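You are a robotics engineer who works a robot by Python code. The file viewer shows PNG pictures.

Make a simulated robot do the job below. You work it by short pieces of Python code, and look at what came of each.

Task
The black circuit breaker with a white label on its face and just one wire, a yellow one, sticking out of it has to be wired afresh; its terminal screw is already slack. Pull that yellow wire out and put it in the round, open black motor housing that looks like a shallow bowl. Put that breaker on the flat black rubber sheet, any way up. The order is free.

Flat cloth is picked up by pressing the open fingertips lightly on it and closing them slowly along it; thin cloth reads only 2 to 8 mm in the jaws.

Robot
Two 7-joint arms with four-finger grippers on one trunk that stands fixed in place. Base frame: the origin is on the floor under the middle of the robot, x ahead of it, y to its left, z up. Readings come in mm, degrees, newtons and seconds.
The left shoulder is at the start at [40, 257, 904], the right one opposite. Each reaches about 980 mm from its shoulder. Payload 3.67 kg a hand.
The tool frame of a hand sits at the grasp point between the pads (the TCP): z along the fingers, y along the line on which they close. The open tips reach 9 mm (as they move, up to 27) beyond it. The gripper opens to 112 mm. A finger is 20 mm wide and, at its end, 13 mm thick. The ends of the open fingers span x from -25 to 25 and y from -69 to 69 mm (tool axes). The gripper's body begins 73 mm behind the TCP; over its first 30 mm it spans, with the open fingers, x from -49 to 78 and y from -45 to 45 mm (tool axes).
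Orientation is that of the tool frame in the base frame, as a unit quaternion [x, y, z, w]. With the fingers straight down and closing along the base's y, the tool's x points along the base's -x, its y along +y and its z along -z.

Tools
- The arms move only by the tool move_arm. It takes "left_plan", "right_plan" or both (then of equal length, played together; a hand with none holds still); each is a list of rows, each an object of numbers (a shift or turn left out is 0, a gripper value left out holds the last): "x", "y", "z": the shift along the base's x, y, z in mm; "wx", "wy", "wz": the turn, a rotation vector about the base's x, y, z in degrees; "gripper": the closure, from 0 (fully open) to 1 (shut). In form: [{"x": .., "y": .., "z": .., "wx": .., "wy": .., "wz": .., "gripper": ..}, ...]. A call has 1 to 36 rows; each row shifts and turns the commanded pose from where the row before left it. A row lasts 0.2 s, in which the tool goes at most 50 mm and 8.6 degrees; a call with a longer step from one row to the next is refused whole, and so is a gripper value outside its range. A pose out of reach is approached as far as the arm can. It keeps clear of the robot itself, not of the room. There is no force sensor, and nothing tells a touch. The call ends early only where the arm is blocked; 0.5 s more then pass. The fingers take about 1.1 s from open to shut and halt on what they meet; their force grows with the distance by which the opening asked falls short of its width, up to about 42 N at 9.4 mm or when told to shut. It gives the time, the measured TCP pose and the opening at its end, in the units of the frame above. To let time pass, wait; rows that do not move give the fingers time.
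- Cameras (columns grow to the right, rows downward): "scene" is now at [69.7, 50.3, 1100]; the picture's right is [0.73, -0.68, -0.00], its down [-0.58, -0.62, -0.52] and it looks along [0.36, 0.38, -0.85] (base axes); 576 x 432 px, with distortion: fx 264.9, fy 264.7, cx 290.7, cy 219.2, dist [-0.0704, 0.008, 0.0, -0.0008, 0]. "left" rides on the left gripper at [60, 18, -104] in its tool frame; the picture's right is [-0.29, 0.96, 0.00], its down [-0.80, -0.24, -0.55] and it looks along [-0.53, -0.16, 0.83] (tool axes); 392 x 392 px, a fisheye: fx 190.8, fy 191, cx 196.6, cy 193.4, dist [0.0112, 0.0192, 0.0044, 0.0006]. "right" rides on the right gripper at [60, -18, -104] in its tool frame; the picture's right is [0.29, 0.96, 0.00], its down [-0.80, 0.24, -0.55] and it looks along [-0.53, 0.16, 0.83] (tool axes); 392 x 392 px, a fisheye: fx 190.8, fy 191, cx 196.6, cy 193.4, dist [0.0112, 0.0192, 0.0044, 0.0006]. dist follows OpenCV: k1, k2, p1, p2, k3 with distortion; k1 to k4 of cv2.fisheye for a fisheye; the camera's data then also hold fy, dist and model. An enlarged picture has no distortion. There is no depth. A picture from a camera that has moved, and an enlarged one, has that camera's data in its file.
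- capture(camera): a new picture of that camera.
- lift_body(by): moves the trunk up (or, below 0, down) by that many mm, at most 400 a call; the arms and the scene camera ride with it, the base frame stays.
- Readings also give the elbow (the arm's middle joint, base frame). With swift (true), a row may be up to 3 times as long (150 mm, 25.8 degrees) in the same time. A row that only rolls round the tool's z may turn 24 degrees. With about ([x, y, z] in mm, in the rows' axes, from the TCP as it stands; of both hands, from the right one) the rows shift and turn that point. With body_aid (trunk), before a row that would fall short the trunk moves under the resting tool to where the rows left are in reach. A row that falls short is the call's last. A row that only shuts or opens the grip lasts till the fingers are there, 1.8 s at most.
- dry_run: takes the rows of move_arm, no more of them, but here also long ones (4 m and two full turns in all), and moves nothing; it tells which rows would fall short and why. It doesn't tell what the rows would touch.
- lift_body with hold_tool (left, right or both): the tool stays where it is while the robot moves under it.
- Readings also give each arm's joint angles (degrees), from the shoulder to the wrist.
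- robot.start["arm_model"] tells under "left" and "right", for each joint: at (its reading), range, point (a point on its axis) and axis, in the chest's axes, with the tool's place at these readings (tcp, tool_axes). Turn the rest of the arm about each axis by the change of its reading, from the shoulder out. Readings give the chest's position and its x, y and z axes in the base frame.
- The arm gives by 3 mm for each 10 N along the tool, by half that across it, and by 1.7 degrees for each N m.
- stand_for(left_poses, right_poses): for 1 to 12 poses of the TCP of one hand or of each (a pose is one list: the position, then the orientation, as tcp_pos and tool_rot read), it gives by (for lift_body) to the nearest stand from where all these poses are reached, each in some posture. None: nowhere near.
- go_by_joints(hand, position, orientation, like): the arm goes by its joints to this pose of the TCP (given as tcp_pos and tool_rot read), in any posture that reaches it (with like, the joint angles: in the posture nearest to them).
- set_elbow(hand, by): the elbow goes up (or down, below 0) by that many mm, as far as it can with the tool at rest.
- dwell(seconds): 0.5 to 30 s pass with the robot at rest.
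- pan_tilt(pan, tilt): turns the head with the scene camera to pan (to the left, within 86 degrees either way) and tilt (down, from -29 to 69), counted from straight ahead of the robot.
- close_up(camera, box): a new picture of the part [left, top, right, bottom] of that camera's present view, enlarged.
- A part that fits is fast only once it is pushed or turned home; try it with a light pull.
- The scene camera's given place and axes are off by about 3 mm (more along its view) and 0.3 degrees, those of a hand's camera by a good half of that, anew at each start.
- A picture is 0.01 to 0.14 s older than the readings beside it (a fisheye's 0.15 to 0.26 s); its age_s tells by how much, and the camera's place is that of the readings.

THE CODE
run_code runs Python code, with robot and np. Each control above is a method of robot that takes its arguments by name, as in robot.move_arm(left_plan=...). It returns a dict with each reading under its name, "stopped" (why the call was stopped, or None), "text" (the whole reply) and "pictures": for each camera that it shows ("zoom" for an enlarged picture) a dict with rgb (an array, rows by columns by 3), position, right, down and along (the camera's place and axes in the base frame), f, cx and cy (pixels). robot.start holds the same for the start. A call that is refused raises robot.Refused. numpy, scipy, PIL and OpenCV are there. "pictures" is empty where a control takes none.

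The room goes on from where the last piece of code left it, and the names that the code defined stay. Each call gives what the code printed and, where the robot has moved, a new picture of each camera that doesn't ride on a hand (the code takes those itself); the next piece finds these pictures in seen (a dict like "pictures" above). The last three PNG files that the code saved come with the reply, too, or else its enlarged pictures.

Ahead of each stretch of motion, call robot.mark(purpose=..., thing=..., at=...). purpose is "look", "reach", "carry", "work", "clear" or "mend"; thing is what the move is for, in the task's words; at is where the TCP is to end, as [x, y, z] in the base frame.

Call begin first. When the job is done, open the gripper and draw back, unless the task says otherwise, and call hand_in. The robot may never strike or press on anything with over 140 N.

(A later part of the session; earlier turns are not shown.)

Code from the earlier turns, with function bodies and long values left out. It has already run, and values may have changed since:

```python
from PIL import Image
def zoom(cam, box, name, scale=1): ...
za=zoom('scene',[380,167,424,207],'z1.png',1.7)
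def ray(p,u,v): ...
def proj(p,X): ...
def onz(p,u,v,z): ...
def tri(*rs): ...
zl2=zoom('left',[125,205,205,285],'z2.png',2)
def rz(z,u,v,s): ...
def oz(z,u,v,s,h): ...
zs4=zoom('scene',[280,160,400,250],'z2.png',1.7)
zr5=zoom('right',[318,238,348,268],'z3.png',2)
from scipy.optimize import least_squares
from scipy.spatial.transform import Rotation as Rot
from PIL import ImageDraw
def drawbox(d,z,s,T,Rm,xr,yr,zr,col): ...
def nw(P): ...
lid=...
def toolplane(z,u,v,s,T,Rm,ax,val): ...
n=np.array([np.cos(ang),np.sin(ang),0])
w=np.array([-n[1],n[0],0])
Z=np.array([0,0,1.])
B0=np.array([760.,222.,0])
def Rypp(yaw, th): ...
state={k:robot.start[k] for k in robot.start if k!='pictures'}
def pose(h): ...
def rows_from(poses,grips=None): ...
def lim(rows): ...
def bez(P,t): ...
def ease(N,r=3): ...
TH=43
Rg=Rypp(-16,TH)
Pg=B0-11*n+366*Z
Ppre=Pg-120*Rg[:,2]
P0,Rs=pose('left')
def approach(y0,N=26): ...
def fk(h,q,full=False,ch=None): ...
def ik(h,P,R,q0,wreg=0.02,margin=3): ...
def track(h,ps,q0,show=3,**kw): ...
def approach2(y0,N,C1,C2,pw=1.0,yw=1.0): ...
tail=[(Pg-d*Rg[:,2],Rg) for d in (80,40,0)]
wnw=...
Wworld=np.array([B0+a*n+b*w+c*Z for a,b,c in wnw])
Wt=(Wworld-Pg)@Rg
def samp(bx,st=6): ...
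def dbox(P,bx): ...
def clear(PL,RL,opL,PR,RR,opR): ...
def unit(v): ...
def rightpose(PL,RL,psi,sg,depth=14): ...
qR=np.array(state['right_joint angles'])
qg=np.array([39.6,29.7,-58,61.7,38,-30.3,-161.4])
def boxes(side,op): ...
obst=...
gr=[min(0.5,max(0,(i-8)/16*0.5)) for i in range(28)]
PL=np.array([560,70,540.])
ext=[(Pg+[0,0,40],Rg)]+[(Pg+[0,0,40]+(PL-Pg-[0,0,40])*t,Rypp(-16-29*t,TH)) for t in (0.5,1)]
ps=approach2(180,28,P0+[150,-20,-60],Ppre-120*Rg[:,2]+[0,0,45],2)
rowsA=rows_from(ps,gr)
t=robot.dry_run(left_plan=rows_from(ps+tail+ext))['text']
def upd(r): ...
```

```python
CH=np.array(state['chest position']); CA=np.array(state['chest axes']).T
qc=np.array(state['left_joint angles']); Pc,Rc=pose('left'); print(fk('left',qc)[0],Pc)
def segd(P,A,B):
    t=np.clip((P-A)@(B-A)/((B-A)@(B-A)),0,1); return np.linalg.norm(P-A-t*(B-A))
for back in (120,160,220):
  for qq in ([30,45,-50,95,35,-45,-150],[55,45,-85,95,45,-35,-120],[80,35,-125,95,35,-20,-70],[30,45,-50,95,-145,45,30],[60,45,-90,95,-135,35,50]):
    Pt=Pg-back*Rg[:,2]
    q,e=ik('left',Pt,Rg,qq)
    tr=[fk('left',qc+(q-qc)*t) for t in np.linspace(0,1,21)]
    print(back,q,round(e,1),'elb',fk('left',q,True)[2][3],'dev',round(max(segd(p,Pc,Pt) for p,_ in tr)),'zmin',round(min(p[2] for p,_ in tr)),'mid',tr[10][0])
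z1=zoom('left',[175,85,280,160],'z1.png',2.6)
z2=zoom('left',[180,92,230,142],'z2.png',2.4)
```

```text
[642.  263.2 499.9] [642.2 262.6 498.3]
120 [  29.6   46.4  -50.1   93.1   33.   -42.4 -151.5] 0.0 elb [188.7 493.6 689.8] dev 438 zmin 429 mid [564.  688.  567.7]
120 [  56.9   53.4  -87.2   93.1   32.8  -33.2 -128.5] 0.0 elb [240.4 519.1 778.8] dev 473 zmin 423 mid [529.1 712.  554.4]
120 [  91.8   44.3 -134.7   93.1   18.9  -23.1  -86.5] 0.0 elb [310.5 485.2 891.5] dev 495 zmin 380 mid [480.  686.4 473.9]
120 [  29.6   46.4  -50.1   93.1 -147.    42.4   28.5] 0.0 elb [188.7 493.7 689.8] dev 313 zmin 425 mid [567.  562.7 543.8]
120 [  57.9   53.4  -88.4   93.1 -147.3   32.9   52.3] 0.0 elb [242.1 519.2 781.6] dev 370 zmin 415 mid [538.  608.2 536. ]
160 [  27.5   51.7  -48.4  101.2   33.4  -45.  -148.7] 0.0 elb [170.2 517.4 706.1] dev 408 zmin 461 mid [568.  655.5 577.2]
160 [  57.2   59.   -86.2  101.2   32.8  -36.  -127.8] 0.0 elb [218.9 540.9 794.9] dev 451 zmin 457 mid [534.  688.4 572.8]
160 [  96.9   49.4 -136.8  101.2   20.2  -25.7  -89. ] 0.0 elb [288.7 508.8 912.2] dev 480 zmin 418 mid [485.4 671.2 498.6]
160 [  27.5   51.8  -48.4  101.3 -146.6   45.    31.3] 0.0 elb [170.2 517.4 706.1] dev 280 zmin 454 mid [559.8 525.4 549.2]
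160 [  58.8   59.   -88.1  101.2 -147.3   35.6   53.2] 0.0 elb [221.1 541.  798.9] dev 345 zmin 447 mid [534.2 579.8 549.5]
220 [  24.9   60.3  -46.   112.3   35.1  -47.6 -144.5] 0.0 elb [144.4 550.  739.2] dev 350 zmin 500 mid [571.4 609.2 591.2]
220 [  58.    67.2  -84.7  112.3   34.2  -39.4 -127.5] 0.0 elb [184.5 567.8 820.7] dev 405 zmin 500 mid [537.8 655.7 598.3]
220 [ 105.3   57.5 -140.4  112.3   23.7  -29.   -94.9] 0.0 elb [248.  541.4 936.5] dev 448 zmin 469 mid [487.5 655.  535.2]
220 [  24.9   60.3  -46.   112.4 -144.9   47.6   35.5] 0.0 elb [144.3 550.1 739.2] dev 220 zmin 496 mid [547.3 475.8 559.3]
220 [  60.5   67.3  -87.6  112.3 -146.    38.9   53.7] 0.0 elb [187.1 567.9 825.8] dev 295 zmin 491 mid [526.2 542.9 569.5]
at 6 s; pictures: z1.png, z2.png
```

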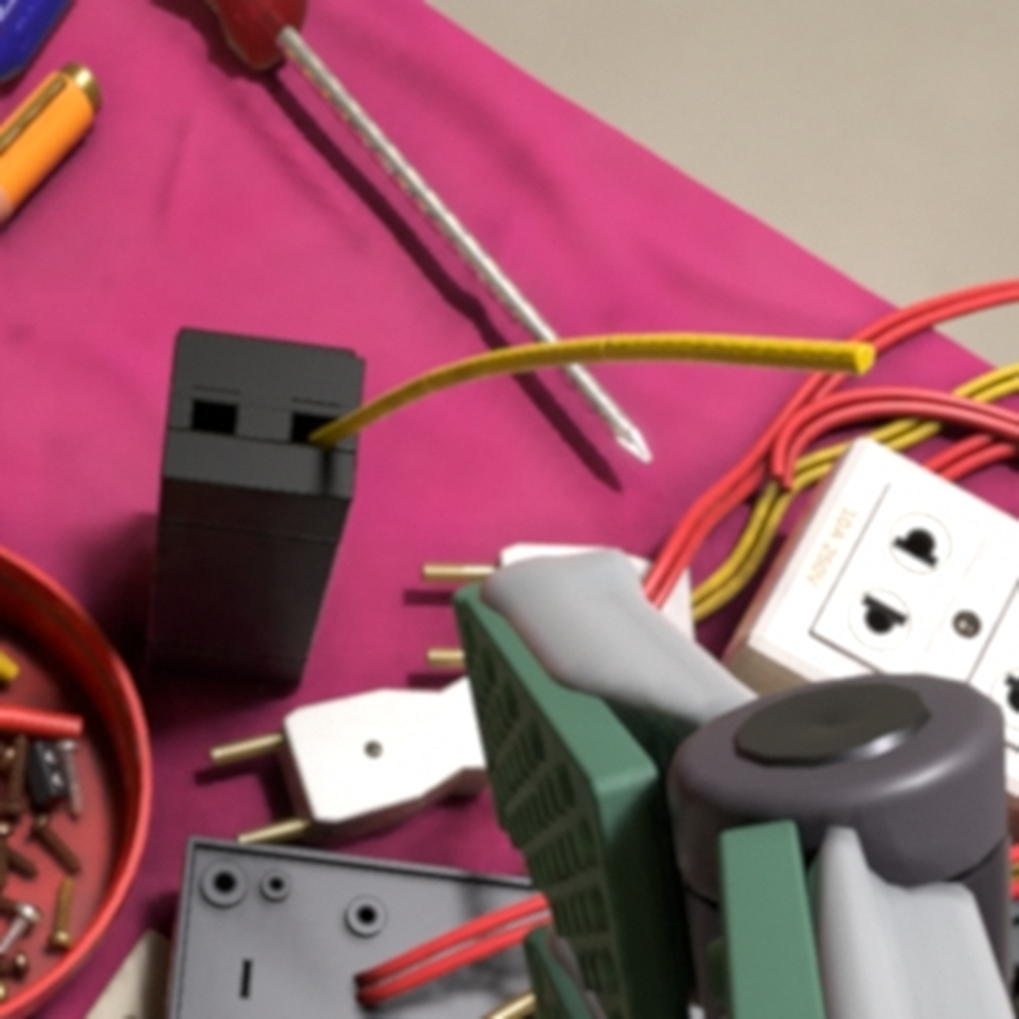

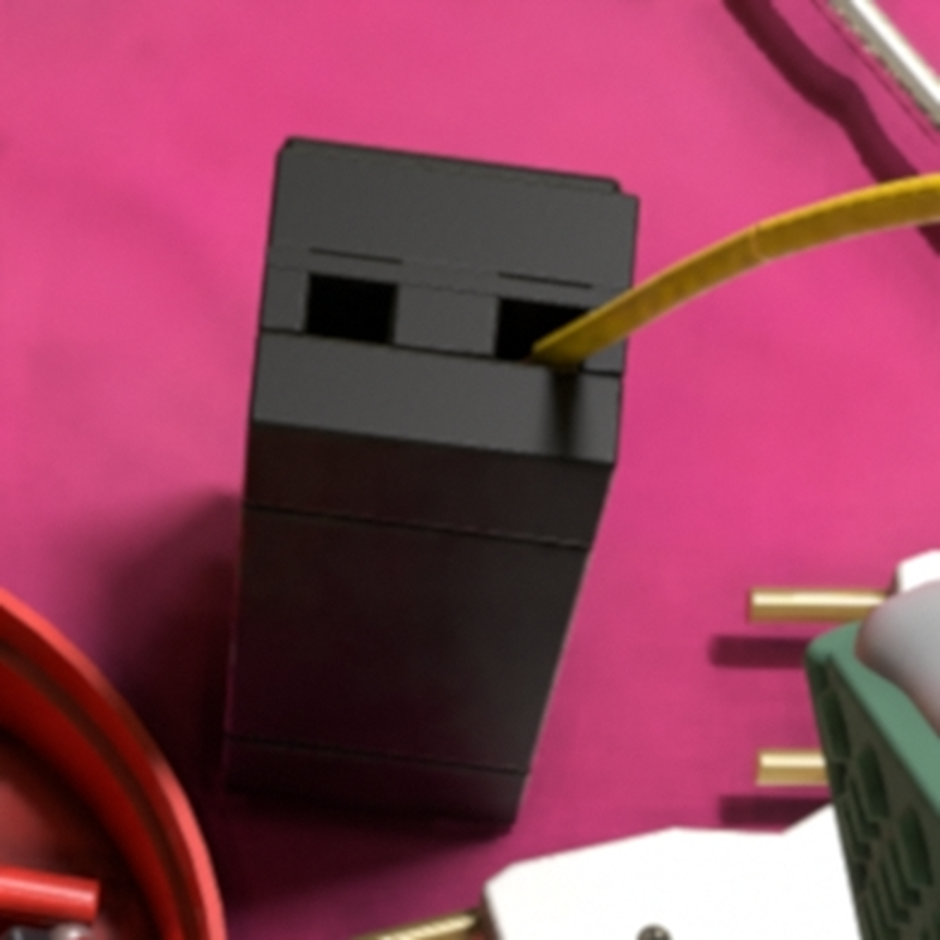

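```python
res=[]
for back in (180,200,220,240):
 for dy in (0,30,60):
  for dz in (0,30):
   for qq in ([10,45,-25,105,-155,55,40],[20,55,-38,110,-148,50,38]):
    Pt=Pg-back*Rg[:,2]+[0,dy,dz]
    q,e=ik('left',Pt,Rg,qq)
    tr=[fk('left',qc+(q-qc)*t,True) for t in np.linspace(0,1,21)]
    dev=max(segd(p[0],Pc,Pt) for p in tr)
    cl=min(dbox((np.vstack([obst['blue'],obst['jar'],obst['lantern'],obst['wire']])-p[0])@p[1],boxes('left',60)).min() for p in tr)
    if dev<215: print(back,dy,dz,q,round(e,1),'elb',tr[-1][2][3],'dev',round(dev),'zmin',round(min(p[0][2] for p in tr)),'clr',round(cl))
for nm,a,b,c in [('back-right',(490,367),(616,462),(326,499)),('back-left',(386,257),(251,421),(407,497)),('front-left',(492,208),(280,153),(410,537)),('front-right',(598,320),(639,197),None),('wire base',(513,328),(555,360),(340,517))]:
    rs=[rz(za,*a,1.7),rz(z2,*b,2.4)]+([rz(zl2,*c,2)] if c else [])
    print(nm,tri(*rs), tri(*rs[1:]) if c else '', oz(z2,*b,2.4,372))
print('bottom',oz(z2,514,826,2.4,305),oz(z2,226,790,2.4,305))
print('tip',tri(rz(z1,865,358,2.6),rz(zr5,485,680,2)),tri(rz(z1,865,358,2.6),rz(za,703,298,1.7)))
print('plug screw',tri(rz(z1,373,748,2.6),rz(zl2,306,354,2),rz(za,366,624,1.7)))
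print('sd tip',tri(rz(z1,647,460,2.6),rz(zl2,208,462,2),rz(za,826,700,1.7)))
```

```text
180 30 30 [  15.4   50.5  -28.8  107.2 -141.9   52.2   19.7] 0.0 elb [131.7 517.8 686.6] dev 199 zmin 500 clr 17
180 60 0 [  13.4   52.3  -28.9  103.3 -139.4   46.5   16.6] 0.0 elb [122.  525.1 691.8] dev 198 zmin 485 clr 13
180 60 30 [  13.9   53.5  -26.9  106.1 -137.8   49.7   16.9] 0.0 elb [123.1 530.3 698.9] dev 176 zmin 500 clr 31
180 60 30 [  21.9   60.3  -38.8  106.1 -136.3   44.8   24. ] 0.0 elb [137.1 551.7 737.8] dev 194 zmin 500 clr 33
200 0 30 [  15.2   49.7  -29.2  111.5 -145.    55.7   23.3] 0.0 elb [132.1 514.1 682.5] dev 201 zmin 500 clr 31
200 30 0 [  12.7   52.   -28.9  108.  -142.9   49.8   20.9] 0.0 elb [120.  523.6 689.1] dev 193 zmin 491 clr 10
200 30 0 [  20.4   58.4  -40.1  108.  -142.    45.5   28.4] 0.0 elb [135.8 544.8 725.6] dev 210 zmin 492 clr 11
200 30 30 [  13.6   53.1  -27.1  110.7 -141.    53.    21. ] 0.0 elb [122.4 528.5 696.2] dev 174 zmin 500 clr 32
200 30 30 [  21.6   59.9  -38.6  110.7 -139.6   48.4   28.3] 0.0 elb [136.9 550.5 735.6] dev 191 zmin 500 clr 33
200 60 0 [  11.3   55.1  -27.1  106.9 -138.6   47.1   18.2] 0.0 elb [112.  536.2 702.8] dev 170 zmin 500 clr 15
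200 60 0 [  19.6   61.8  -39.3  106.9 -137.8   42.4   25.7] 0.0 elb [127.5 556.4 741. ] dev 190 zmin 500 clr 15
200 60 30 [  11.9   56.3  -25.1  109.5 -136.8   50.3   18.3] 0.0 elb [113.3 541.1 710.1] dev 150 zmin 500 clr 40
200 60 30 [  20.6   63.5  -37.5  109.5 -135.4   45.1   25.6] 0.0 elb [127.5 562.  751.7] dev 169 zmin 500 clr 40
220 0 0 [  12.4   51.1  -29.2  112.4 -146.1   53.4   24.5] 0.0 elb [119.7 520.  684.7] dev 193 zmin 496 clr 25
220 0 0 [  20.2   57.7  -39.9  112.4 -145.1   49.4   32. ] 0.0 elb [136.2 542.2 721.7] dev 209 zmin 496 clr 26
220 0 30 [  13.6   52.1  -27.6  114.9 -144.    56.7   24.5] 0.0 elb [123.6 524.5 691.6] dev 178 zmin 500 clr 40
220 0 30 [  21.7   59.1  -38.5  114.9 -142.5   52.3   31.8] 0.0 elb [138.6 547.5 731.5] dev 194 zmin 500 clr 40
220 30 0 [  10.8   54.6  -27.2  111.5 -142.    50.5   22.3] 0.0 elb [110.6 534.4 699.9] dev 167 zmin 500 clr 27
220 30 0 [  19.1   61.4  -38.8  111.5 -141.3   46.    29.9] 0.0 elb [126.7 555.3 738.8] dev 186 zmin 500 clr 28
220 30 30 [  11.7   55.7  -25.2  114.  -139.9   53.7   22.3] 0.0 elb [113.2 539.  707.1] dev 150 zmin 500 clr 40
220 30 30 [  20.4   63.   -37.3  114.  -138.6   48.8   29.7] 0.0 elb [127.9 560.6 749.3] dev 168 zmin 500 clr 40
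220 60 0 [   9.1   58.   -25.2  110.3 -137.7   47.5   19.8] 0.0 elb [102.3 547.2 715.5] dev 144 zmin 500 clr 28
220 60 0 [  18.2   65.1  -38.1  110.3 -137.1   42.5   27.4] 0.0 elb [118.3 566.6 756.2] dev 164 zmin 500 clr 29
220 60 30 [   9.7   59.2  -23.   112.8 -135.6   50.7   19.8] 0.0 elb [103.6 551.7 723. ] dev 125 zmin 500 clr 40
220 60 30 [  19.3   66.8  -36.3  112.8 -134.4   45.1   27.2] 0.0 elb [118.2 571.9 767.6] dev 146 zmin 500 clr 40
240 0 0 [  10.7   53.6  -27.5  115.8 -145.2   54.3   25.8] 0.0 elb [111.  530.6 694.9] dev 169 zmin 500 clr 35
240 0 0 [  19.    60.6  -38.6  115.8 -144.2   50.    33.4] 0.0 elb [127.8 552.6 734.5] dev 187 zmin 500 clr 36
240 0 30 [  12.    54.6  -25.7  118.2 -142.8   57.5   25.8] 0.0 elb [115.2 534.8 701.9] dev 156 zmin 500 clr 40
240 0 30 [  20.6   62.   -37.2  118.2 -141.4   52.8   33.2] 0.0 elb [130.2 557.5 744.6] dev 172 zmin 500 clr 40
240 30 0 [   8.7   57.4  -25.2  114.9 -141.    51.    23.8] 0.0 elb [101.4 545.2 712.2] dev 143 zmin 500 clr 40
240 30 0 [  17.8   64.7  -37.6  114.9 -140.4   46.2   31.6] 0.0 elb [118.  565.5 753.8] dev 162 zmin 500 clr 40
240 30 30 [   9.7   58.5  -23.1  117.3 -138.6   54.2   23.7] 0.0 elb [104.1 549.4 719.5] dev 127 zmin 500 clr 40
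240 30 30 [  19.2   66.3  -36.   117.3 -137.4   48.9   31.3] 0.0 elb [119.1 570.5 764.9] dev 147 zmin 500 clr 40
240 60 0 [   6.7   61.1  -23.1  113.7 -136.6   47.7   21.4] 0.0 elb [ 92.8 558.  730.1] dev 118 zmin 500 clr 40
240 60 0 [  16.9   68.6  -37.   113.7 -136.2   42.3   29.3] 0.0 elb [109.4 576.5 773.8] dev 141 zmin 500 clr 40
240 60 30 [   7.2   62.3  -20.6  116.  -134.3   50.8   21.3] 0.0 elb [ 94.  562.2 737.8] dev 101 zmin 500 clr 40
240 60 30 [  18.1   70.5  -35.2  116.  -133.2   44.8   29.1] 0.0 elb [109.2 581.4 786.2] dev 124 zmin 500 clr 40
back-right (array([759.6, 205. , 371.1]), [4.581151388363432, 4.7344840178196925, 1.7797893182685622]) (array([768.1, 200. , 364.1]), [1.589313059293996, 1.5893130592940095]) [762.4 201.1 372. ]
back-left (array([769.3, 235.4, 369.5]), [4.615682783925343, 4.308114979661424, 1.236575078475426]) (array([777.1, 231.6, 363.8]), [0.7323570347250258, 0.7323570347248822]) [771.4 232.4 372. ]
front-left (array([792.4, 227.8, 371.5]), [4.018662681359199, 4.500149119295953, 0.625741104688807]) (array([802.8, 222.9, 363.2]), [0.15179707153186292, 0.1517970715318177]) [796.5 224.8 372. ]
front-right (array([780.4, 197. , 375.5]), [4.193894394164182, 4.19389439416434])  [787.4 193.5 372. ]
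wire base (array([769.1, 207.7, 372.8]), [4.202436565479131, 3.8074426035083793, 1.3473632884114193]) (array([776.2, 203.8, 367.7]), [0.8623839741782124, 0.8623839741784706]) [772.9 204.4 372. ]
bottom [760.6 201.8 305. ] [770.1 232.5 305. ]
tip (array([716.9, 166.6, 460. ]), [1.4236835644222634, 1.423683564422287]) (array([712.9, 170.2, 462.3]), [3.8219432130078297, 3.821943213007785])
plug screw (array([737.7, 195.4, 315.1]), [4.345091853499953, 0.8569889279461322, 4.603062978502633])
sd tip (array([791.6, 122.9, 312.9]), [4.553022856256441, 1.4057069653259484, 4.306805019246021])
at 6 s; pictures: none, as the robot has not moved
```

```python
Pt=Pg-215*Rg[:,2]+[0,30,32]
q,e=ik('left',Pt,Rg,[16,59,-31,114,-139,51,26]); print(Pt,q,e)
robot.mark(purpose='mend',thing='left arm posture for the black circuit breaker',at=[float(v) for v in Pt])
try:
    r=upd(robot.go_by_joints(hand='left',position=[float(v) for v in Pt],orientation=[float(v) for v in Rot.from_matrix(Rg).as_quat()],like=[float(v) for v in q]))
    L2=robot.capture(camera='left')['pictures']['left']
    c=proj(L2,Pg+[10,-15,10]); print(c)
    z3=zoom('left',[int(c[0]-45),int(c[1]-40),int(c[0]+45),int(c[1]+40)],'z1.png',2.6)
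except robot.Refused as ex: print('refused',ex)
```

```text
[608.5 295.4 555.2] [  16.1   59.   -31.2  113.4 -139.2   51.3   25.8] 8.995548234828161e-05
clock: 12.2
left_tcp_pos: [608.6, 296.2, 555.2]
left_tool_rot: [0.922, -0.13, 0.362, 0.052]
left_gripper_width: 55.9
left_joint angles: [15.2, 58.3, -29.5, 113.7, -138.9, 52.3, 24.7]
left_elbow: [120.0, 547.4, 721.7]
right_tcp_pos: [463.8, -365.2, 611.7]
right_tool_rot: [0.0, 1.0, 0.0, -0.001]
right_gripper_width: 111.8
right_joint angles: [44.5, 75.8, -50.5, 118.5, -101.3, 90.3, -141.0]
right_elbow: [132.6, -589.7, 839.4]
trunk travel left (down, up): [-25.0, 489.0]
chest position: [3.0, -0.1, 902.6]
chest axes: [[1.0, 0.0, -0.0036], [0.0, 1.0, 0.0002], [0.0036, -0.0002, 1.0]]
head pan, tilt: [47.0, 58.4]
[217.1 108.3]
at 12 s; pictures: scene, z1.png
```

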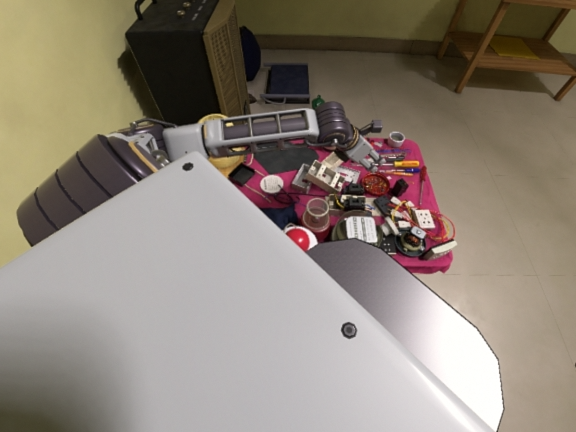

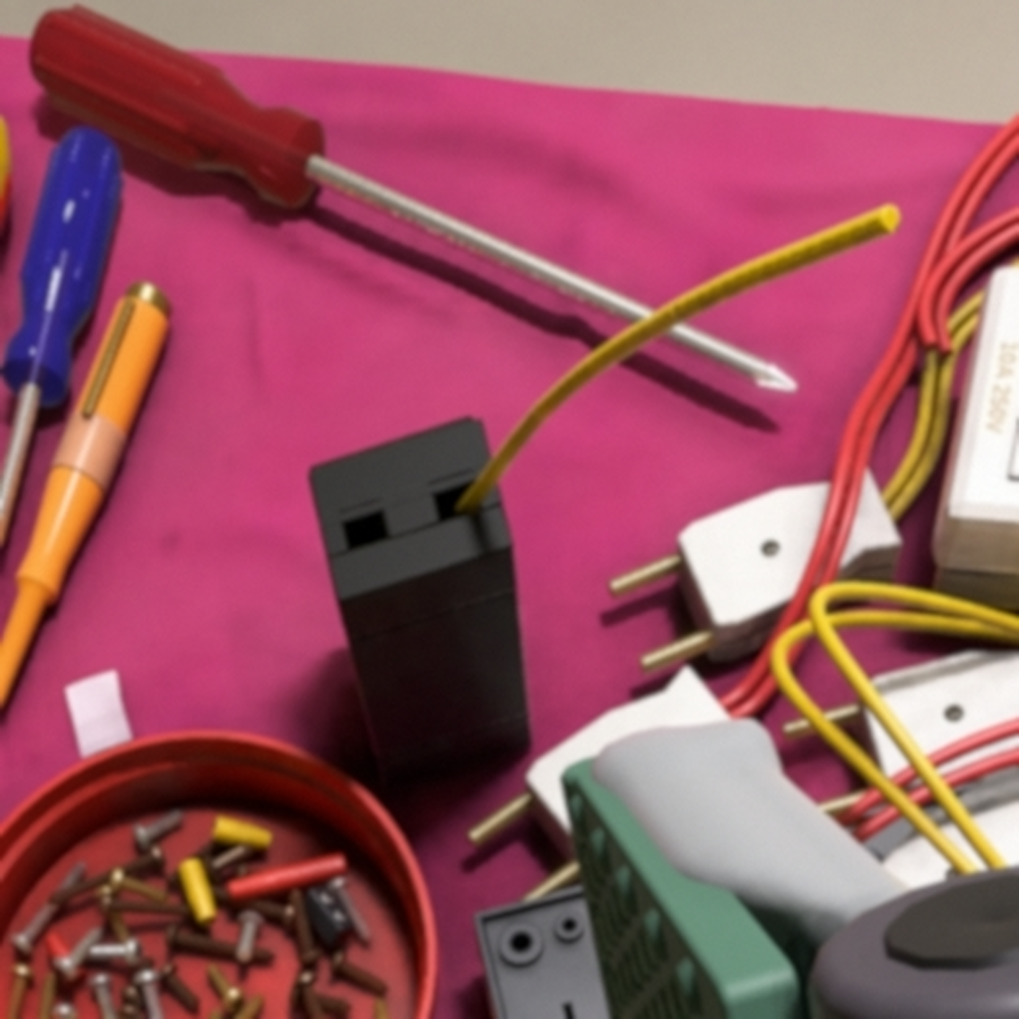

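```python
CH=np.array(state['chest position']); CA=np.array(state['chest axes']).T
print(oz(z3,511,545,2.6,372),oz(z3,340,598,2.6,372),oz(z3,311,469,2.6,372))
B0=np.array([765.,218.,0]); Pg=B0-11*n+366*Z
Ppre=Pg-105*Rg[:,2]
Pc,Rc=pose('left')
def slerp(R0,R1,t): return Rot.from_rotvec(Rot.from_matrix(R1@R0.T).as_rotvec()*t).as_matrix()@R0
ps=[(bez([Pc,Ppre-60*Rg[:,2]+[0,0,8],Ppre],t),slerp(Rc,Rg,t)) for t in ease(6,1)]
tail=[(Pg-d*Rg[:,2],Rg) for d in (70,35,0)]
for k in ('blue','wire'): print(k,np.array([dbox((obst[k]-P)@R,boxes('left',60)).min() for P,R in ps+tail]).round())
track('left',ps+tail,state['left_joint angles'],show=3)
t=robot.dry_run(left_plan=rows_from(ps+tail))['text']; print(t,lim(rows_from(ps)))
if 'every row' in t:
    robot.mark(purpose='reach',thing='black circuit breaker with the yellow wire',at=[float(v) for v in Pg])
    r=upd(robot.move_arm(left_plan=rows_from(ps)))
    L3=robot.capture(camera='left')['pictures']['left']
    Image.fromarray(L3['rgb']).resize((900,900),Image.LANCZOS).save('left.png')
    c=proj(L3,Pg+[10,-15,10]); print(c)
    z4=zoom('left',[int(c[0]-65),int(c[1]-70),int(c[0]+65),int(c[1]+60)],'z1.png',2.6)
    c=proj(L3,B0+[10,0,350]); 
    z5=zoom('left',[int(c[0]-33),int(c[1]-33),int(c[0]+33),int(c[1]+33)],'z2.png',2.6)
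```

```text
[765.2 200.5 372. ] [774.5 230.9 372. ] [800.3 222.9 372. ]
blue [74. 66. 62. 58. 50. 35. 32. 32. 33. 33.]
wire [146. 126.  97.  70.  46.  28.  25.  15.  14.  13.]
0 [608.6 296.2 555.2] [  15.5   58.   -29.7  113.1 -138.7   52.2   24.3] 0.0 elb [120.8 545.9 718.6]
3 [646.7 260.3 496.8] [  20.1   46.7  -35.7  102.1 -145.8   50.3   22.2] 0.0 elb [152.6 499.  673.3]
6 [685.6 240.8 442.8] [  24.3   38.1  -39.5   88.8 -148.5   45.3   18.7] 0.0 elb [182.2 456.9 650.2]
9 [754.4 221.  366. ] [  34.    24.3  -44.1   60.6 -145.5   34.     8.8] 0.0 elb [243.8 380.8 643.3]
every row is in reach (np.float64(29.646105864437683), np.float64(0.033225440042815))
clock: 13.8
left_tcp_pos: [686.5, 241.2, 441.2]
left_tool_rot: [0.922, -0.129, 0.362, 0.051]
left_gripper_width: 55.9
left_joint angles: [24.0, 38.1, -39.0, 89.2, -148.5, 45.6, 18.5]
left_elbow: [181.5, 455.7, 653.8]
right_tcp_pos: [463.9, -365.4, 611.6]
right_tool_rot: [0.0, 1.0, 0.0, -0.001]
right_gripper_width: 111.8
right_joint angles: [44.5, 75.9, -50.5, 118.6, -101.3, 90.2, -141.0]
right_elbow: [132.6, -589.7, 839.4]
left joints allow a turn about the tool's z of: [270.0, -190.0]
trunk travel left (down, up): [-25.0, 489.0]
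chest position: [3.3, -0.4, 902.6]
chest axes: [[1.0, 0.0, -0.0039], [0.0, 1.0, 0.0006], [0.0039, -0.0006, 1.0]]
head pan, tilt: [47.0, 58.4]
[200.4 118.8]
at 14 s; pictures: scene, left.png, z1.png, z2.png
```

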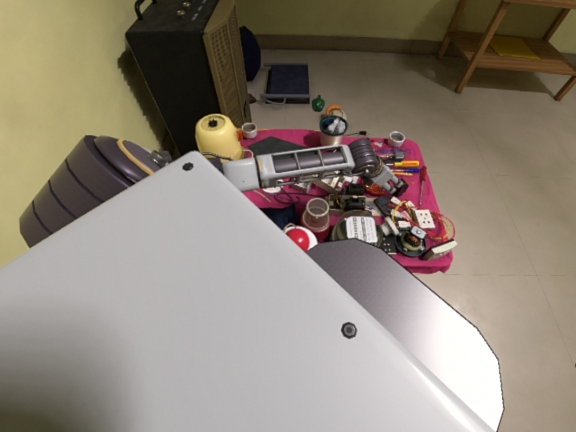

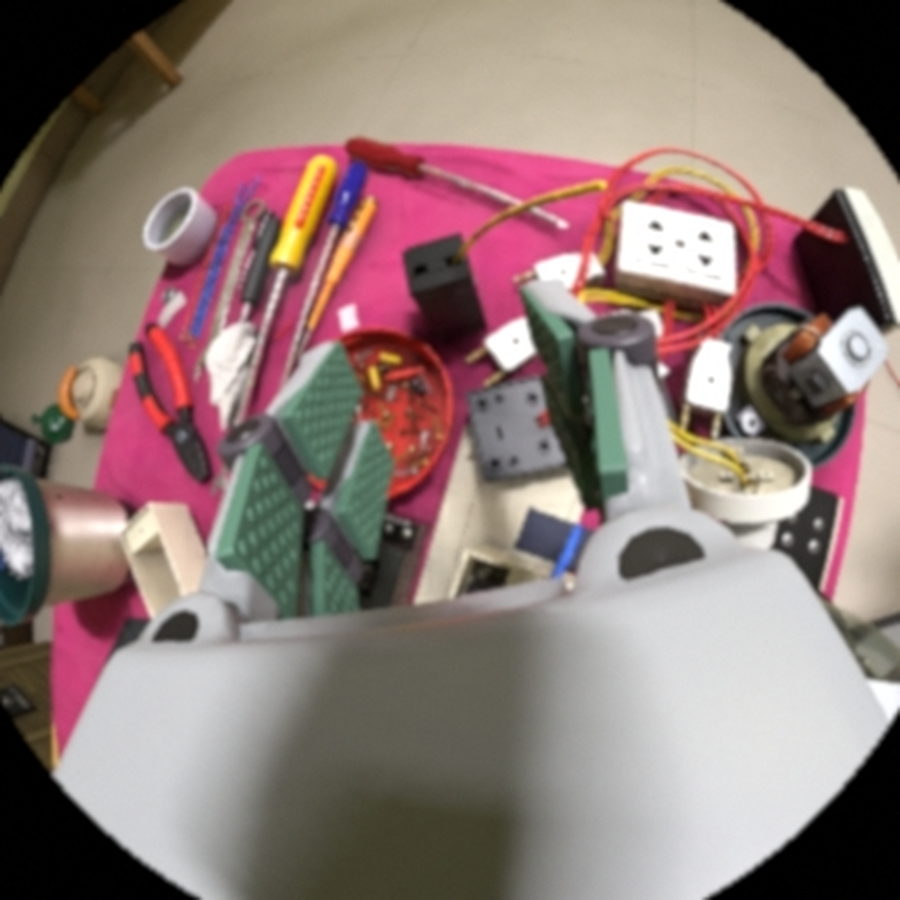

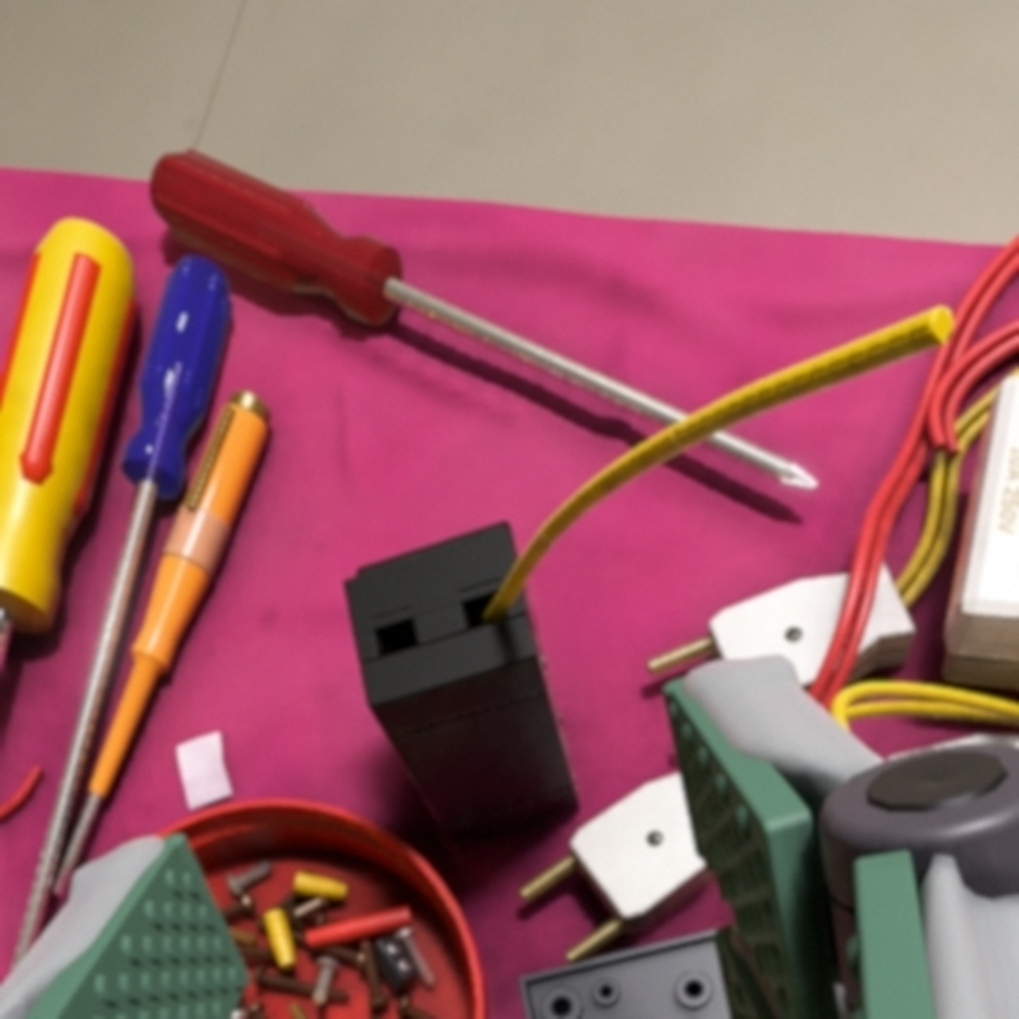

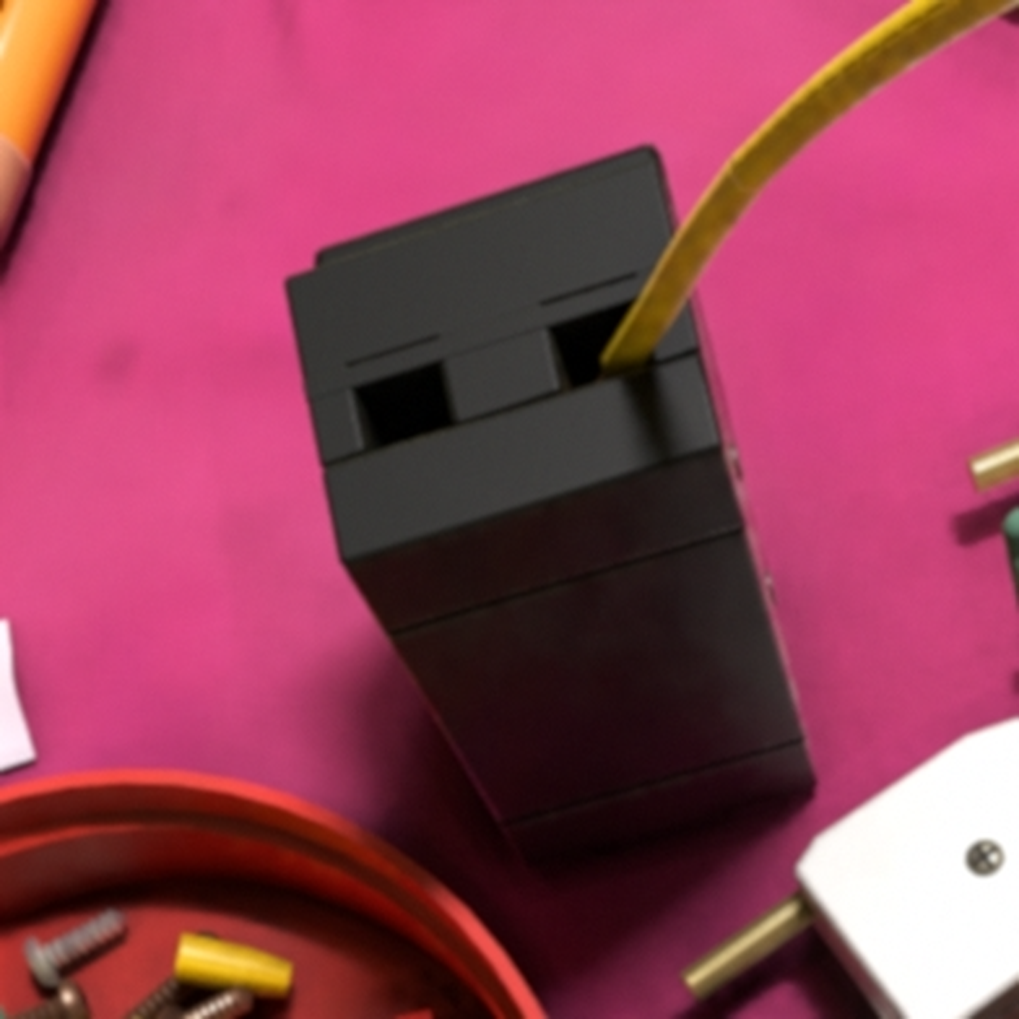

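```python
obs={ # name: list of (view,u,v,scale)
'BR':[('S',za,490,367,1.7),('L0',zl2,326,499,2),('L1',z2,616,462,2.4),('L2',z3,511,545,2.6),('L3',z5,721,445,2.6)],
'BL':[('S',za,386,257,1.7),('L0',zl2,407,497,2),('L1',z2,251,421,2.4),('L2',z3,340,598,2.6),('L3',z5,342,560,2.6)],
'FL':[('S',za,492,208,1.7),('L0',zl2,410,537,2),('L1',z2,280,153,2.4),('L2',z3,311,469,2.6),('L3',z5,286,281,2.6)],
'botR':[('S',za,378,573,1.7),('L1',z2,514,826,2.4),('L2',z3,529,745,2.6),('L3',z5,816,790,2.6)],
'wbase':[('S',za,513,328,1.7),('L0',zl2,340,517,2),('L1',z2,555,360,2.4),('L2',z3,468,508,2.6),('L3',z5,624,367,2.6)],
'seam1':[('L1',z2,756,243,2.4),('L3',z5,738,177,2.6)],
'seam2':[('L1',z1,604,348,2.6),('L3',z4,678,436,2.6)],
'tip':[('S',za,703,298,1.7),('R0',zr5,485,680,2),('L1',z1,865,358,2.6),('L2',z3,890,219,2.6),('L3',z4,941,325,2.6)],
'screw1':[('S',za,366,624,1.7),('L0',zl2,306,354,2),('L1',z1,373,748,2.6),('L3',z5,984,857,2.6)],
'screw2':[('S',za,644,701,1.7),('L0',zl2,224,414,2),('L2',z3,769,547,2.6),('L3',z4,793,634,2.6)],
'sd':[('S',za,826,700,1.7),('L0',zl2,208,462,2),('L1',z1,647,460,2.6),('L2',z3,795,386,2.6),('L3',z4,815,485,2.6)],
'paper':[('S',za,247,207,1.7),('L0',zl2,573,425,2),('L2',z3,98,712,2.6),('L3',z4,203,770,2.6)],
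'pin':[('S',za,247,536,1.7),('L0',zl2,385,341,2),('L1',z1,214,756,2.6),('L2',z3,473,836,2.6),('L3',z5,692,985,2.6)],
}
def camfix(z,d):
    M=np.c_[z['right'],z['down'],z['along']]; M2=M@Rot.from_rotvec(np.radians(d[3:])).as_matrix()
    z=dict(z); z['position']=np.array(z['position'])+M@d[:3]; z['right'],z['down'],z['along']=M2.T; return z
views=['S','R0','L0','L1','L2','L3']; names=list(obs)
X0=np.array([tri(*[rz(o[1],*o[2:]) for o in obs[k]])[0] for k in names])
def unpack(x): return x[:6],dict(zip(views,x[6:42].reshape(-1,6))),dict(zip(names,x[42:].reshape(-1,3)))
def resid(x):
    m,dv,X=unpack(x); r=[m[:3]/1.7,m[3:]/0.17]
    for v in views:
        s=(3,.3) if v=='S' else (2,.25) if v=='R0' else (.7,.15)
        r+=[dv[v][:3]/s[0],dv[v][3:]/s[1]]
    for k in names:
        for v,z,u,vv,s in obs[k]:
            zz=camfix(z,dv[v]+(m if v[0]=='L' else 0))
            r.append(((proj(zz,X[k])+.5)*s-.5-[u,vv])/2.)
    r.append([(X['BR'][2]-X['BL'][2])/.3,(X['BR'][2]-X['FL'][2])/.3]); r.append((X['BR']-X['botR'])[:2]/.4)
    return np.concatenate(r)
sol=least_squares(resid,np.r_[np.zeros(42),X0.ravel()])
mL,dv,X=unpack(sol.x)
np.set_printoptions(precision=2)
print(np.sqrt(np.mean(sol.fun**2)),mL,dv)
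np.set_printoptions(precision=1)
for k in names: print(k,X[k])
wv=X['BL']-X['BR']; print(np.linalg.norm(wv),np.degrees(np.arctan2(wv[1],wv[0]))-90, np.degrees(np.arctan2(*(X['FL']-X['BL'])[[1,0]])))
B0=(X['BL']+X['BR'])/2; ztop=B0[2]; B0[2]=0
for k in names: print(k,nw(X[k]))
z4c=camfix(z4,mL+dv['L3']); z5c=camfix(z5,mL+dv['L3']); z1c=camfix(z1,mL+dv['L1']); zs4c=camfix(zs4,dv['S']); zl2c=camfix(zl2,mL+dv['L0'])
for h in (320,325,330):
    print(h,[nw(oz(z5c,*q,2.6,h)) for q in [(150,769),(300,796),(440,886),(545,1015)]])
    for zz,pts,s in ((z4c,[(270,800),(370,826),(450,895),(484,990),(170,828)],2.6),(zs4c,lid,1.7),(zl2c,[(402,325),(440,262),(530,240),(630,265),(671,335),(630,398),(545,421),(450,392)],2)):
        P=np.array([oz(zz,*q,s,h) for q in pts])
        f=least_squares(lambda c:np.hypot(P[:,0]-c[0],P[:,1]-c[1])-c[2],[P[:,0].mean(),P[:,1].mean(),50]); print('   lid',nw(np.r_[f.x[:2],h]),f.x[2])
```

```text
0.8342141739772365 [-0.85  0.84  0.68 -0.05 -0.05  0.03] {'S': array([ 2.13,  0.62, -3.12,  0.17,  0.21,  0.05]), 'R0': array([-0.31,  0.52,  0.02, -0.07, -0.04,  0.08]), 'L0': array([-0.01,  0.05, -0.1 , -0.01, -0.01, -0.05]), 'L1': array([-0.26, -0.71,  1.18,  0.15, -0.06,  0.1 ]), 'L2': array([-0.24,  0.9 ,  0.98, -0.14,  0.17, -0.03]), 'L3': array([ 0.38, -0.1 , -1.95, -0.03, -0.14,  0.01])}
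BR [762.6 202.6 371. ]
BL [772.  233.5 370.8]
FL [797.  225.8 371. ]
botR [762.2 202.8 302.4]
wbase [772.8 205.8 371.7]
seam1 [761.2 196.5 401.8]
seam2 [742.9 182.9 431.2]
tip [718.4 167.9 459.2]
screw1 [741.1 193.7 315. ]
screw2 [765.6 144.5 315.2]
sd [796.1 120.1 311.3]
paper [823.3 279.4 305.3]
pin [747.7 224.9 308.7]
32.29135889416621 -16.83938725684159 -17.007562296291603
BR [ -0.2 -16.1 371. ]
BL [  0.2  16.1 370.8]
FL [ 26.4  15.7 371. ]
botR [ -0.7 -16.  302.4]
wbase [  8.7 -10.2 371.7]
seam1 [  0.1 -22.3 401.8]
seam2 [-13.8 -40.5 431.2]
tip [-33.2 -61.7 459.2]
screw1 [-18.5 -30.6 315. ]
screw2 [ 18.6 -71.1 315.2]
sd [ 54.7 -86.2 311.3]
paper [ 36.9  74.4 305.3]
pin [-20.7   1.2 308.7]
320 [array([ 14.6,  50.7, 320. ]), array([  6.8,  35.4, 320. ]), array([ -7.1,  23. , 320. ]), array([-23.6,  15.4, 320. ])]
   lid [-38.4  69.5 320. ] 55.71111592390576
   lid [-36.9  68.4 320. ] 54.5640719926186
   lid [-35.7  66.  320. ] 53.55962725991536
325 [array([ 12. ,  49.2, 325. ]), array([  4.3,  34.3, 325. ]), array([ -9.4,  22.1, 325. ]), array([-25.4,  14.7, 325. ])]
   lid [-40.   67.6 325. ] 54.55299759100944
   lid [-40.6  65.7 325. ] 54.215346556286676
   lid [-41.4  66.8 325. ] 52.96067112681698
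330 [array([  9.3,  47.7, 330. ]), array([  1.8,  33.1, 330. ]), array([-11.6,  21.3, 330. ]), array([-27.3,  13.9, 330. ])]
   lid [-41.5  65.8 330. ] 53.394879267125816
   lid [-44.4  63.  330. ] 53.866621119969956
   lid [-47.   67.7 330. ] 52.36171499372585
at 14 s; pictures: none, as the robot has not moved
```

```python
Pc,Rc=pose('left')
zf=zoom('left',[135,115,255,200],'z1.png',2.8)
for q in [(668,686),(180,836)]:
    for zz in (z4,camfix(z4,mL)):
        print(q,toolplane(zz,*q,2.6,Pc,Rc,0,25),toolplane(zz,*q,2.6,Pc,Rc,1,28 if q[0]>400 else -28))
ang=np.radians(-17); n=np.array([np.cos(ang),np.sin(ang),0]); w=np.array([-n[1],n[0],0])
from scipy.interpolate import CubicSpline
K=np.array([X[k] for k in ('wbase','seam1','seam2','tip')]); sK=np.r_[0,np.cumsum(np.linalg.norm(np.diff(K,axis=0),axis=1))]
Wworld=CubicSpline(sK,K)(np.linspace(0,sK[-1],45)); print(sK)
im=Image.fromarray(z4['rgb']).resize((1019,1019),Image.LANCZOS); d=ImageDraw.Draw(im)
for p in Wworld:
    c=(proj(z4c,p)+.5)*2.6; d.ellipse([c[0]-2,c[1]-2,c[0]+2,c[1]+2],fill='blue')
im.save('z2.png')
Rg=Rypp(-17,TH)
rim=np.array([B0+(-40.5+54.5*np.cos(a))*n+(66.5+54.5*np.sin(a))*w+325*Z for a in np.linspace(0,6.28,200)])
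for n0,z0 in ((-17,365),(-18.5,365),(-20,365),(-19,366)):
    Pg=B0+n0*n+z0*Z
    print(n0,z0,[(round(dbox((Wworld-Pg)@Rg,boxes('left',o)).min()-1.7,1),round(dbox((rim-Pg)@Rg,boxes('left',o)).min(),1)) for o in (56,44,32)])
```

```text
(668, 686) [25.  31.3 22.4] [ 35.1  28.  -15.4]
(668, 686) [25.  29.8 19.2] [30.5 28.  -1.3]
(180, 836) [ 25.  -26.9  22.3] [ 24.2 -28.   25.3]
(180, 836) [ 25.  -27.   19.3] [ 24.3 -28.   22. ]
[  0.   33.5  70.8 110.9]
-17 365 [(np.float64(11.2), np.float64(10.4)), (np.float64(7.3), np.float64(6.0)), (np.float64(2.6), np.float64(3.9))]
-18.5 365 [(np.float64(12.3), np.float64(11.1)), (np.float64(8.1), np.float64(6.5)), (np.float64(3.2), np.float64(3.9))]
-20 365 [(np.float64(13.3), np.float64(11.7)), (np.float64(8.7), np.float64(7.0)), (np.float64(3.8), np.float64(4.0))]
-19 366 [(np.float64(12.2), np.float64(11.8)), (np.float64(7.9), np.float64(7.3)), (np.float64(3.0), np.float64(4.9))]
at 14 s; pictures: z1.png, z2.png
```

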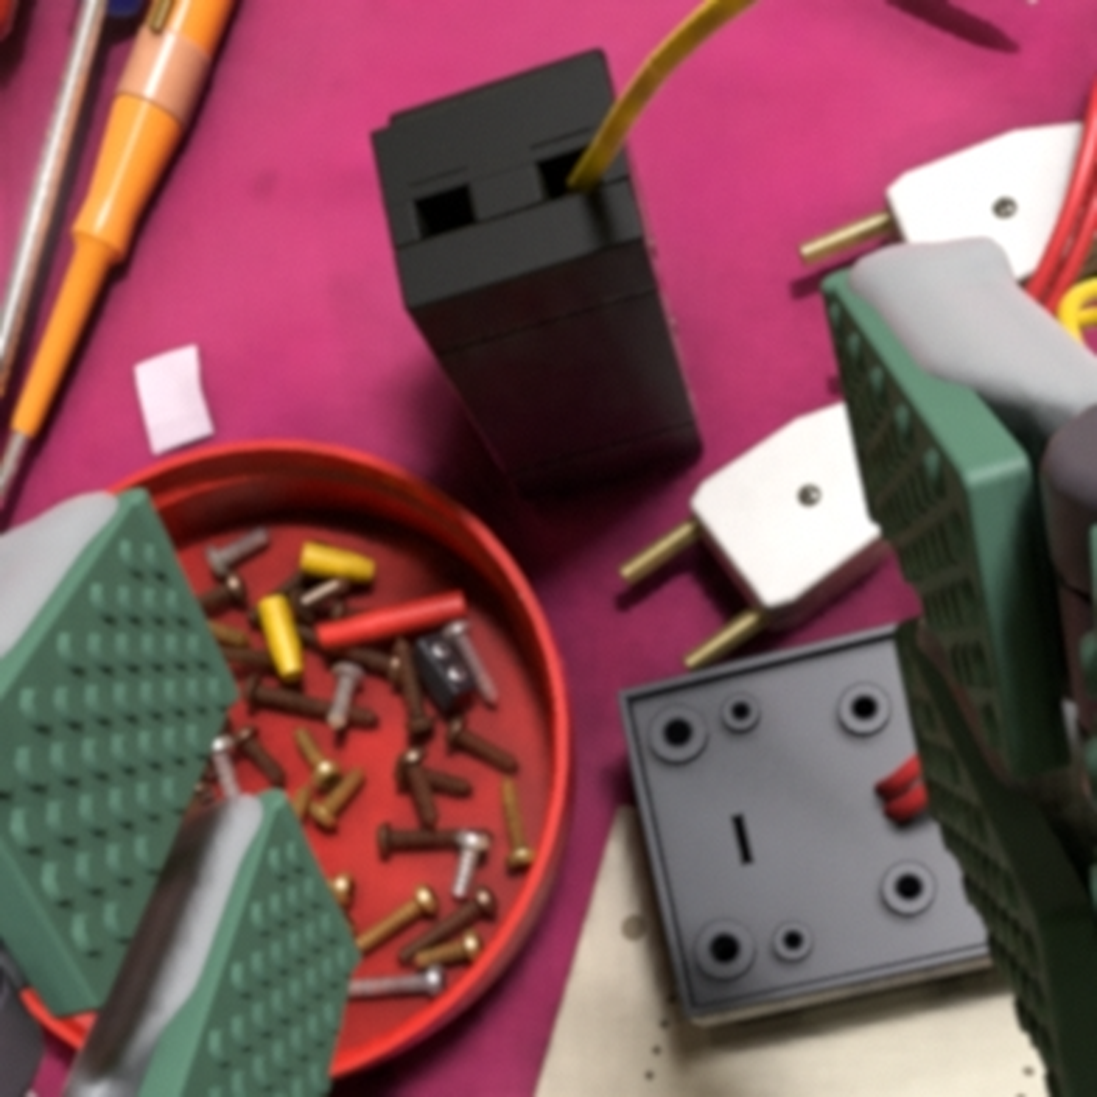

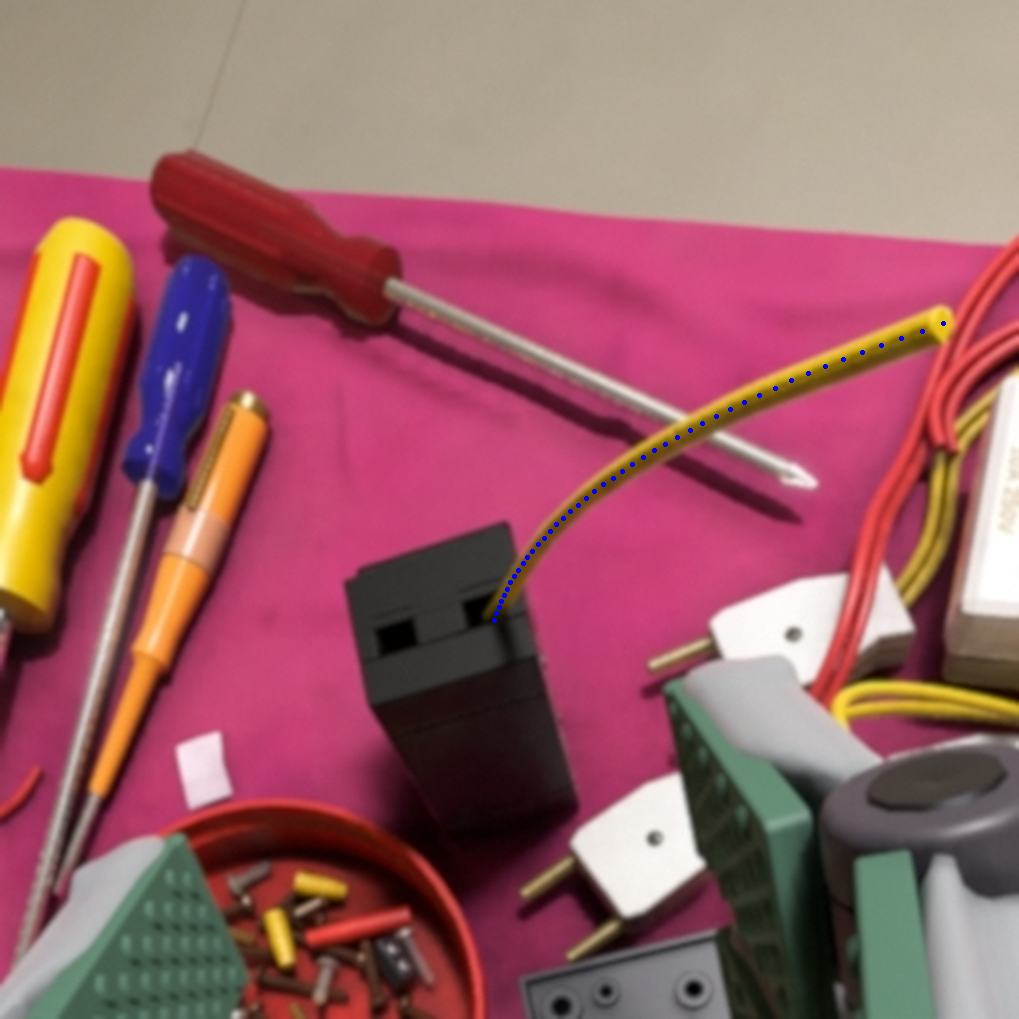

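```python
for zz in (zf,camfix(zf,mL)):
    print([toolplane(zz,*q,2.8,Pc,Rc,1,-28) for q in [(140,492),(235,692),(278,792),(357,955),(60,1012)]])
    print([toolplane(zz,*q,2.8,Pc,Rc,0,x) for q,x in [((140,492),25),((235,692),5),((278,792),-5),((357,955),-25),((826,285),25),((965,478),25)]])
```

```text
[array([ 24.2, -28. ,  25.4]), array([  4.1, -28. ,  25.8]), array([ -6.5, -28. ,  24.9]), array([-27.1, -28. ,  25.7]), array([  9. , -28. , -27.3])]
[array([ 25. , -26.9,  22.3]), array([  5. , -27.2,  23.7]), array([ -5. , -26.9,  22. ]), array([-25. , -26.8,  22.4]), array([25. , 31. , 21.3]), array([ 25. ,  32.3, -22.8])]
[array([ 24.3, -28. ,  22.1]), array([  4.7, -28. ,  22.4]), array([ -5.6, -28. ,  21.5]), array([-25.7, -28. ,  22.2]), array([  9.5, -28. , -29.2])]
[array([ 25. , -27. ,  19.3]), array([  5. , -27.8,  21.8]), array([ -5. , -27.6,  20.4]), array([-25. , -27.6,  21.2]), array([25. , 29.5, 18.1]), array([ 25. ,  30.8, -24.8])]
at 14 s; pictures: none, as the robot has not moved
```

```python
Pg=B0-17.3*n+364*Z
Pc,Rc=pose('left')
ps=[(bez([Pc,Pg-60*Rg[:,2],Pg],t),slerp(Rc,Rg,min(1,2*t))) for t in (0,.15,.38,.6,.78,.9,.97,1)]
print(Pg,lim(rows_from(ps)))
robot.mark(purpose='reach',thing='black circuit breaker with the yellow wire',at=[float(v) for v in Pg])
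r=upd(robot.move_arm(left_plan=rows_from(ps)))
print(nw(pose('left')[0]))
L4=robot.capture(camera='left')['pictures']['left']
Image.fromarray(L4['rgb']).resize((900,900),Image.LANCZOS).save('left.png')
z6=zoom('left',[130,85,270,215],'z1.png',2.6)
```

```text
[750.8 223.1 364. ] (np.float64(22.376948907351114), np.float64(0.48927257769841426))
clock: 15.6
left_tcp_pos: [749.7, 222.5, 366.0]
left_tool_rot: [0.92, -0.137, 0.364, 0.053]
left_gripper_width: 55.9
left_joint angles: [32.9, 25.4, -43.7, 62.7, -145.1, 34.1, 8.1]
left_elbow: [238.4, 385.9, 642.4]
right_tcp_pos: [463.8, -365.5, 611.5]
right_tool_rot: [0.0, 1.0, 0.0, -0.001]
right_gripper_width: 111.8
right_joint angles: [44.5, 75.9, -50.5, 118.6, -101.3, 90.2, -141.0]
right_elbow: [130.7, -589.6, 839.8]
left joints allow a turn about the tool's z of: [270.0, -200.0]
trunk travel left (down, up): [-25.0, 489.0]
chest position: [3.5, -0.6, 902.6]
chest axes: [[1.0, 0.0, -0.0042], [0.0, 1.0, 0.0008], [0.0042, -0.0008, 1.0]]
head pan, tilt: [47.0, 58.4]
[-18.1  -0.9 366. ]
at 16 s; pictures: scene, left.png, z1.png
```

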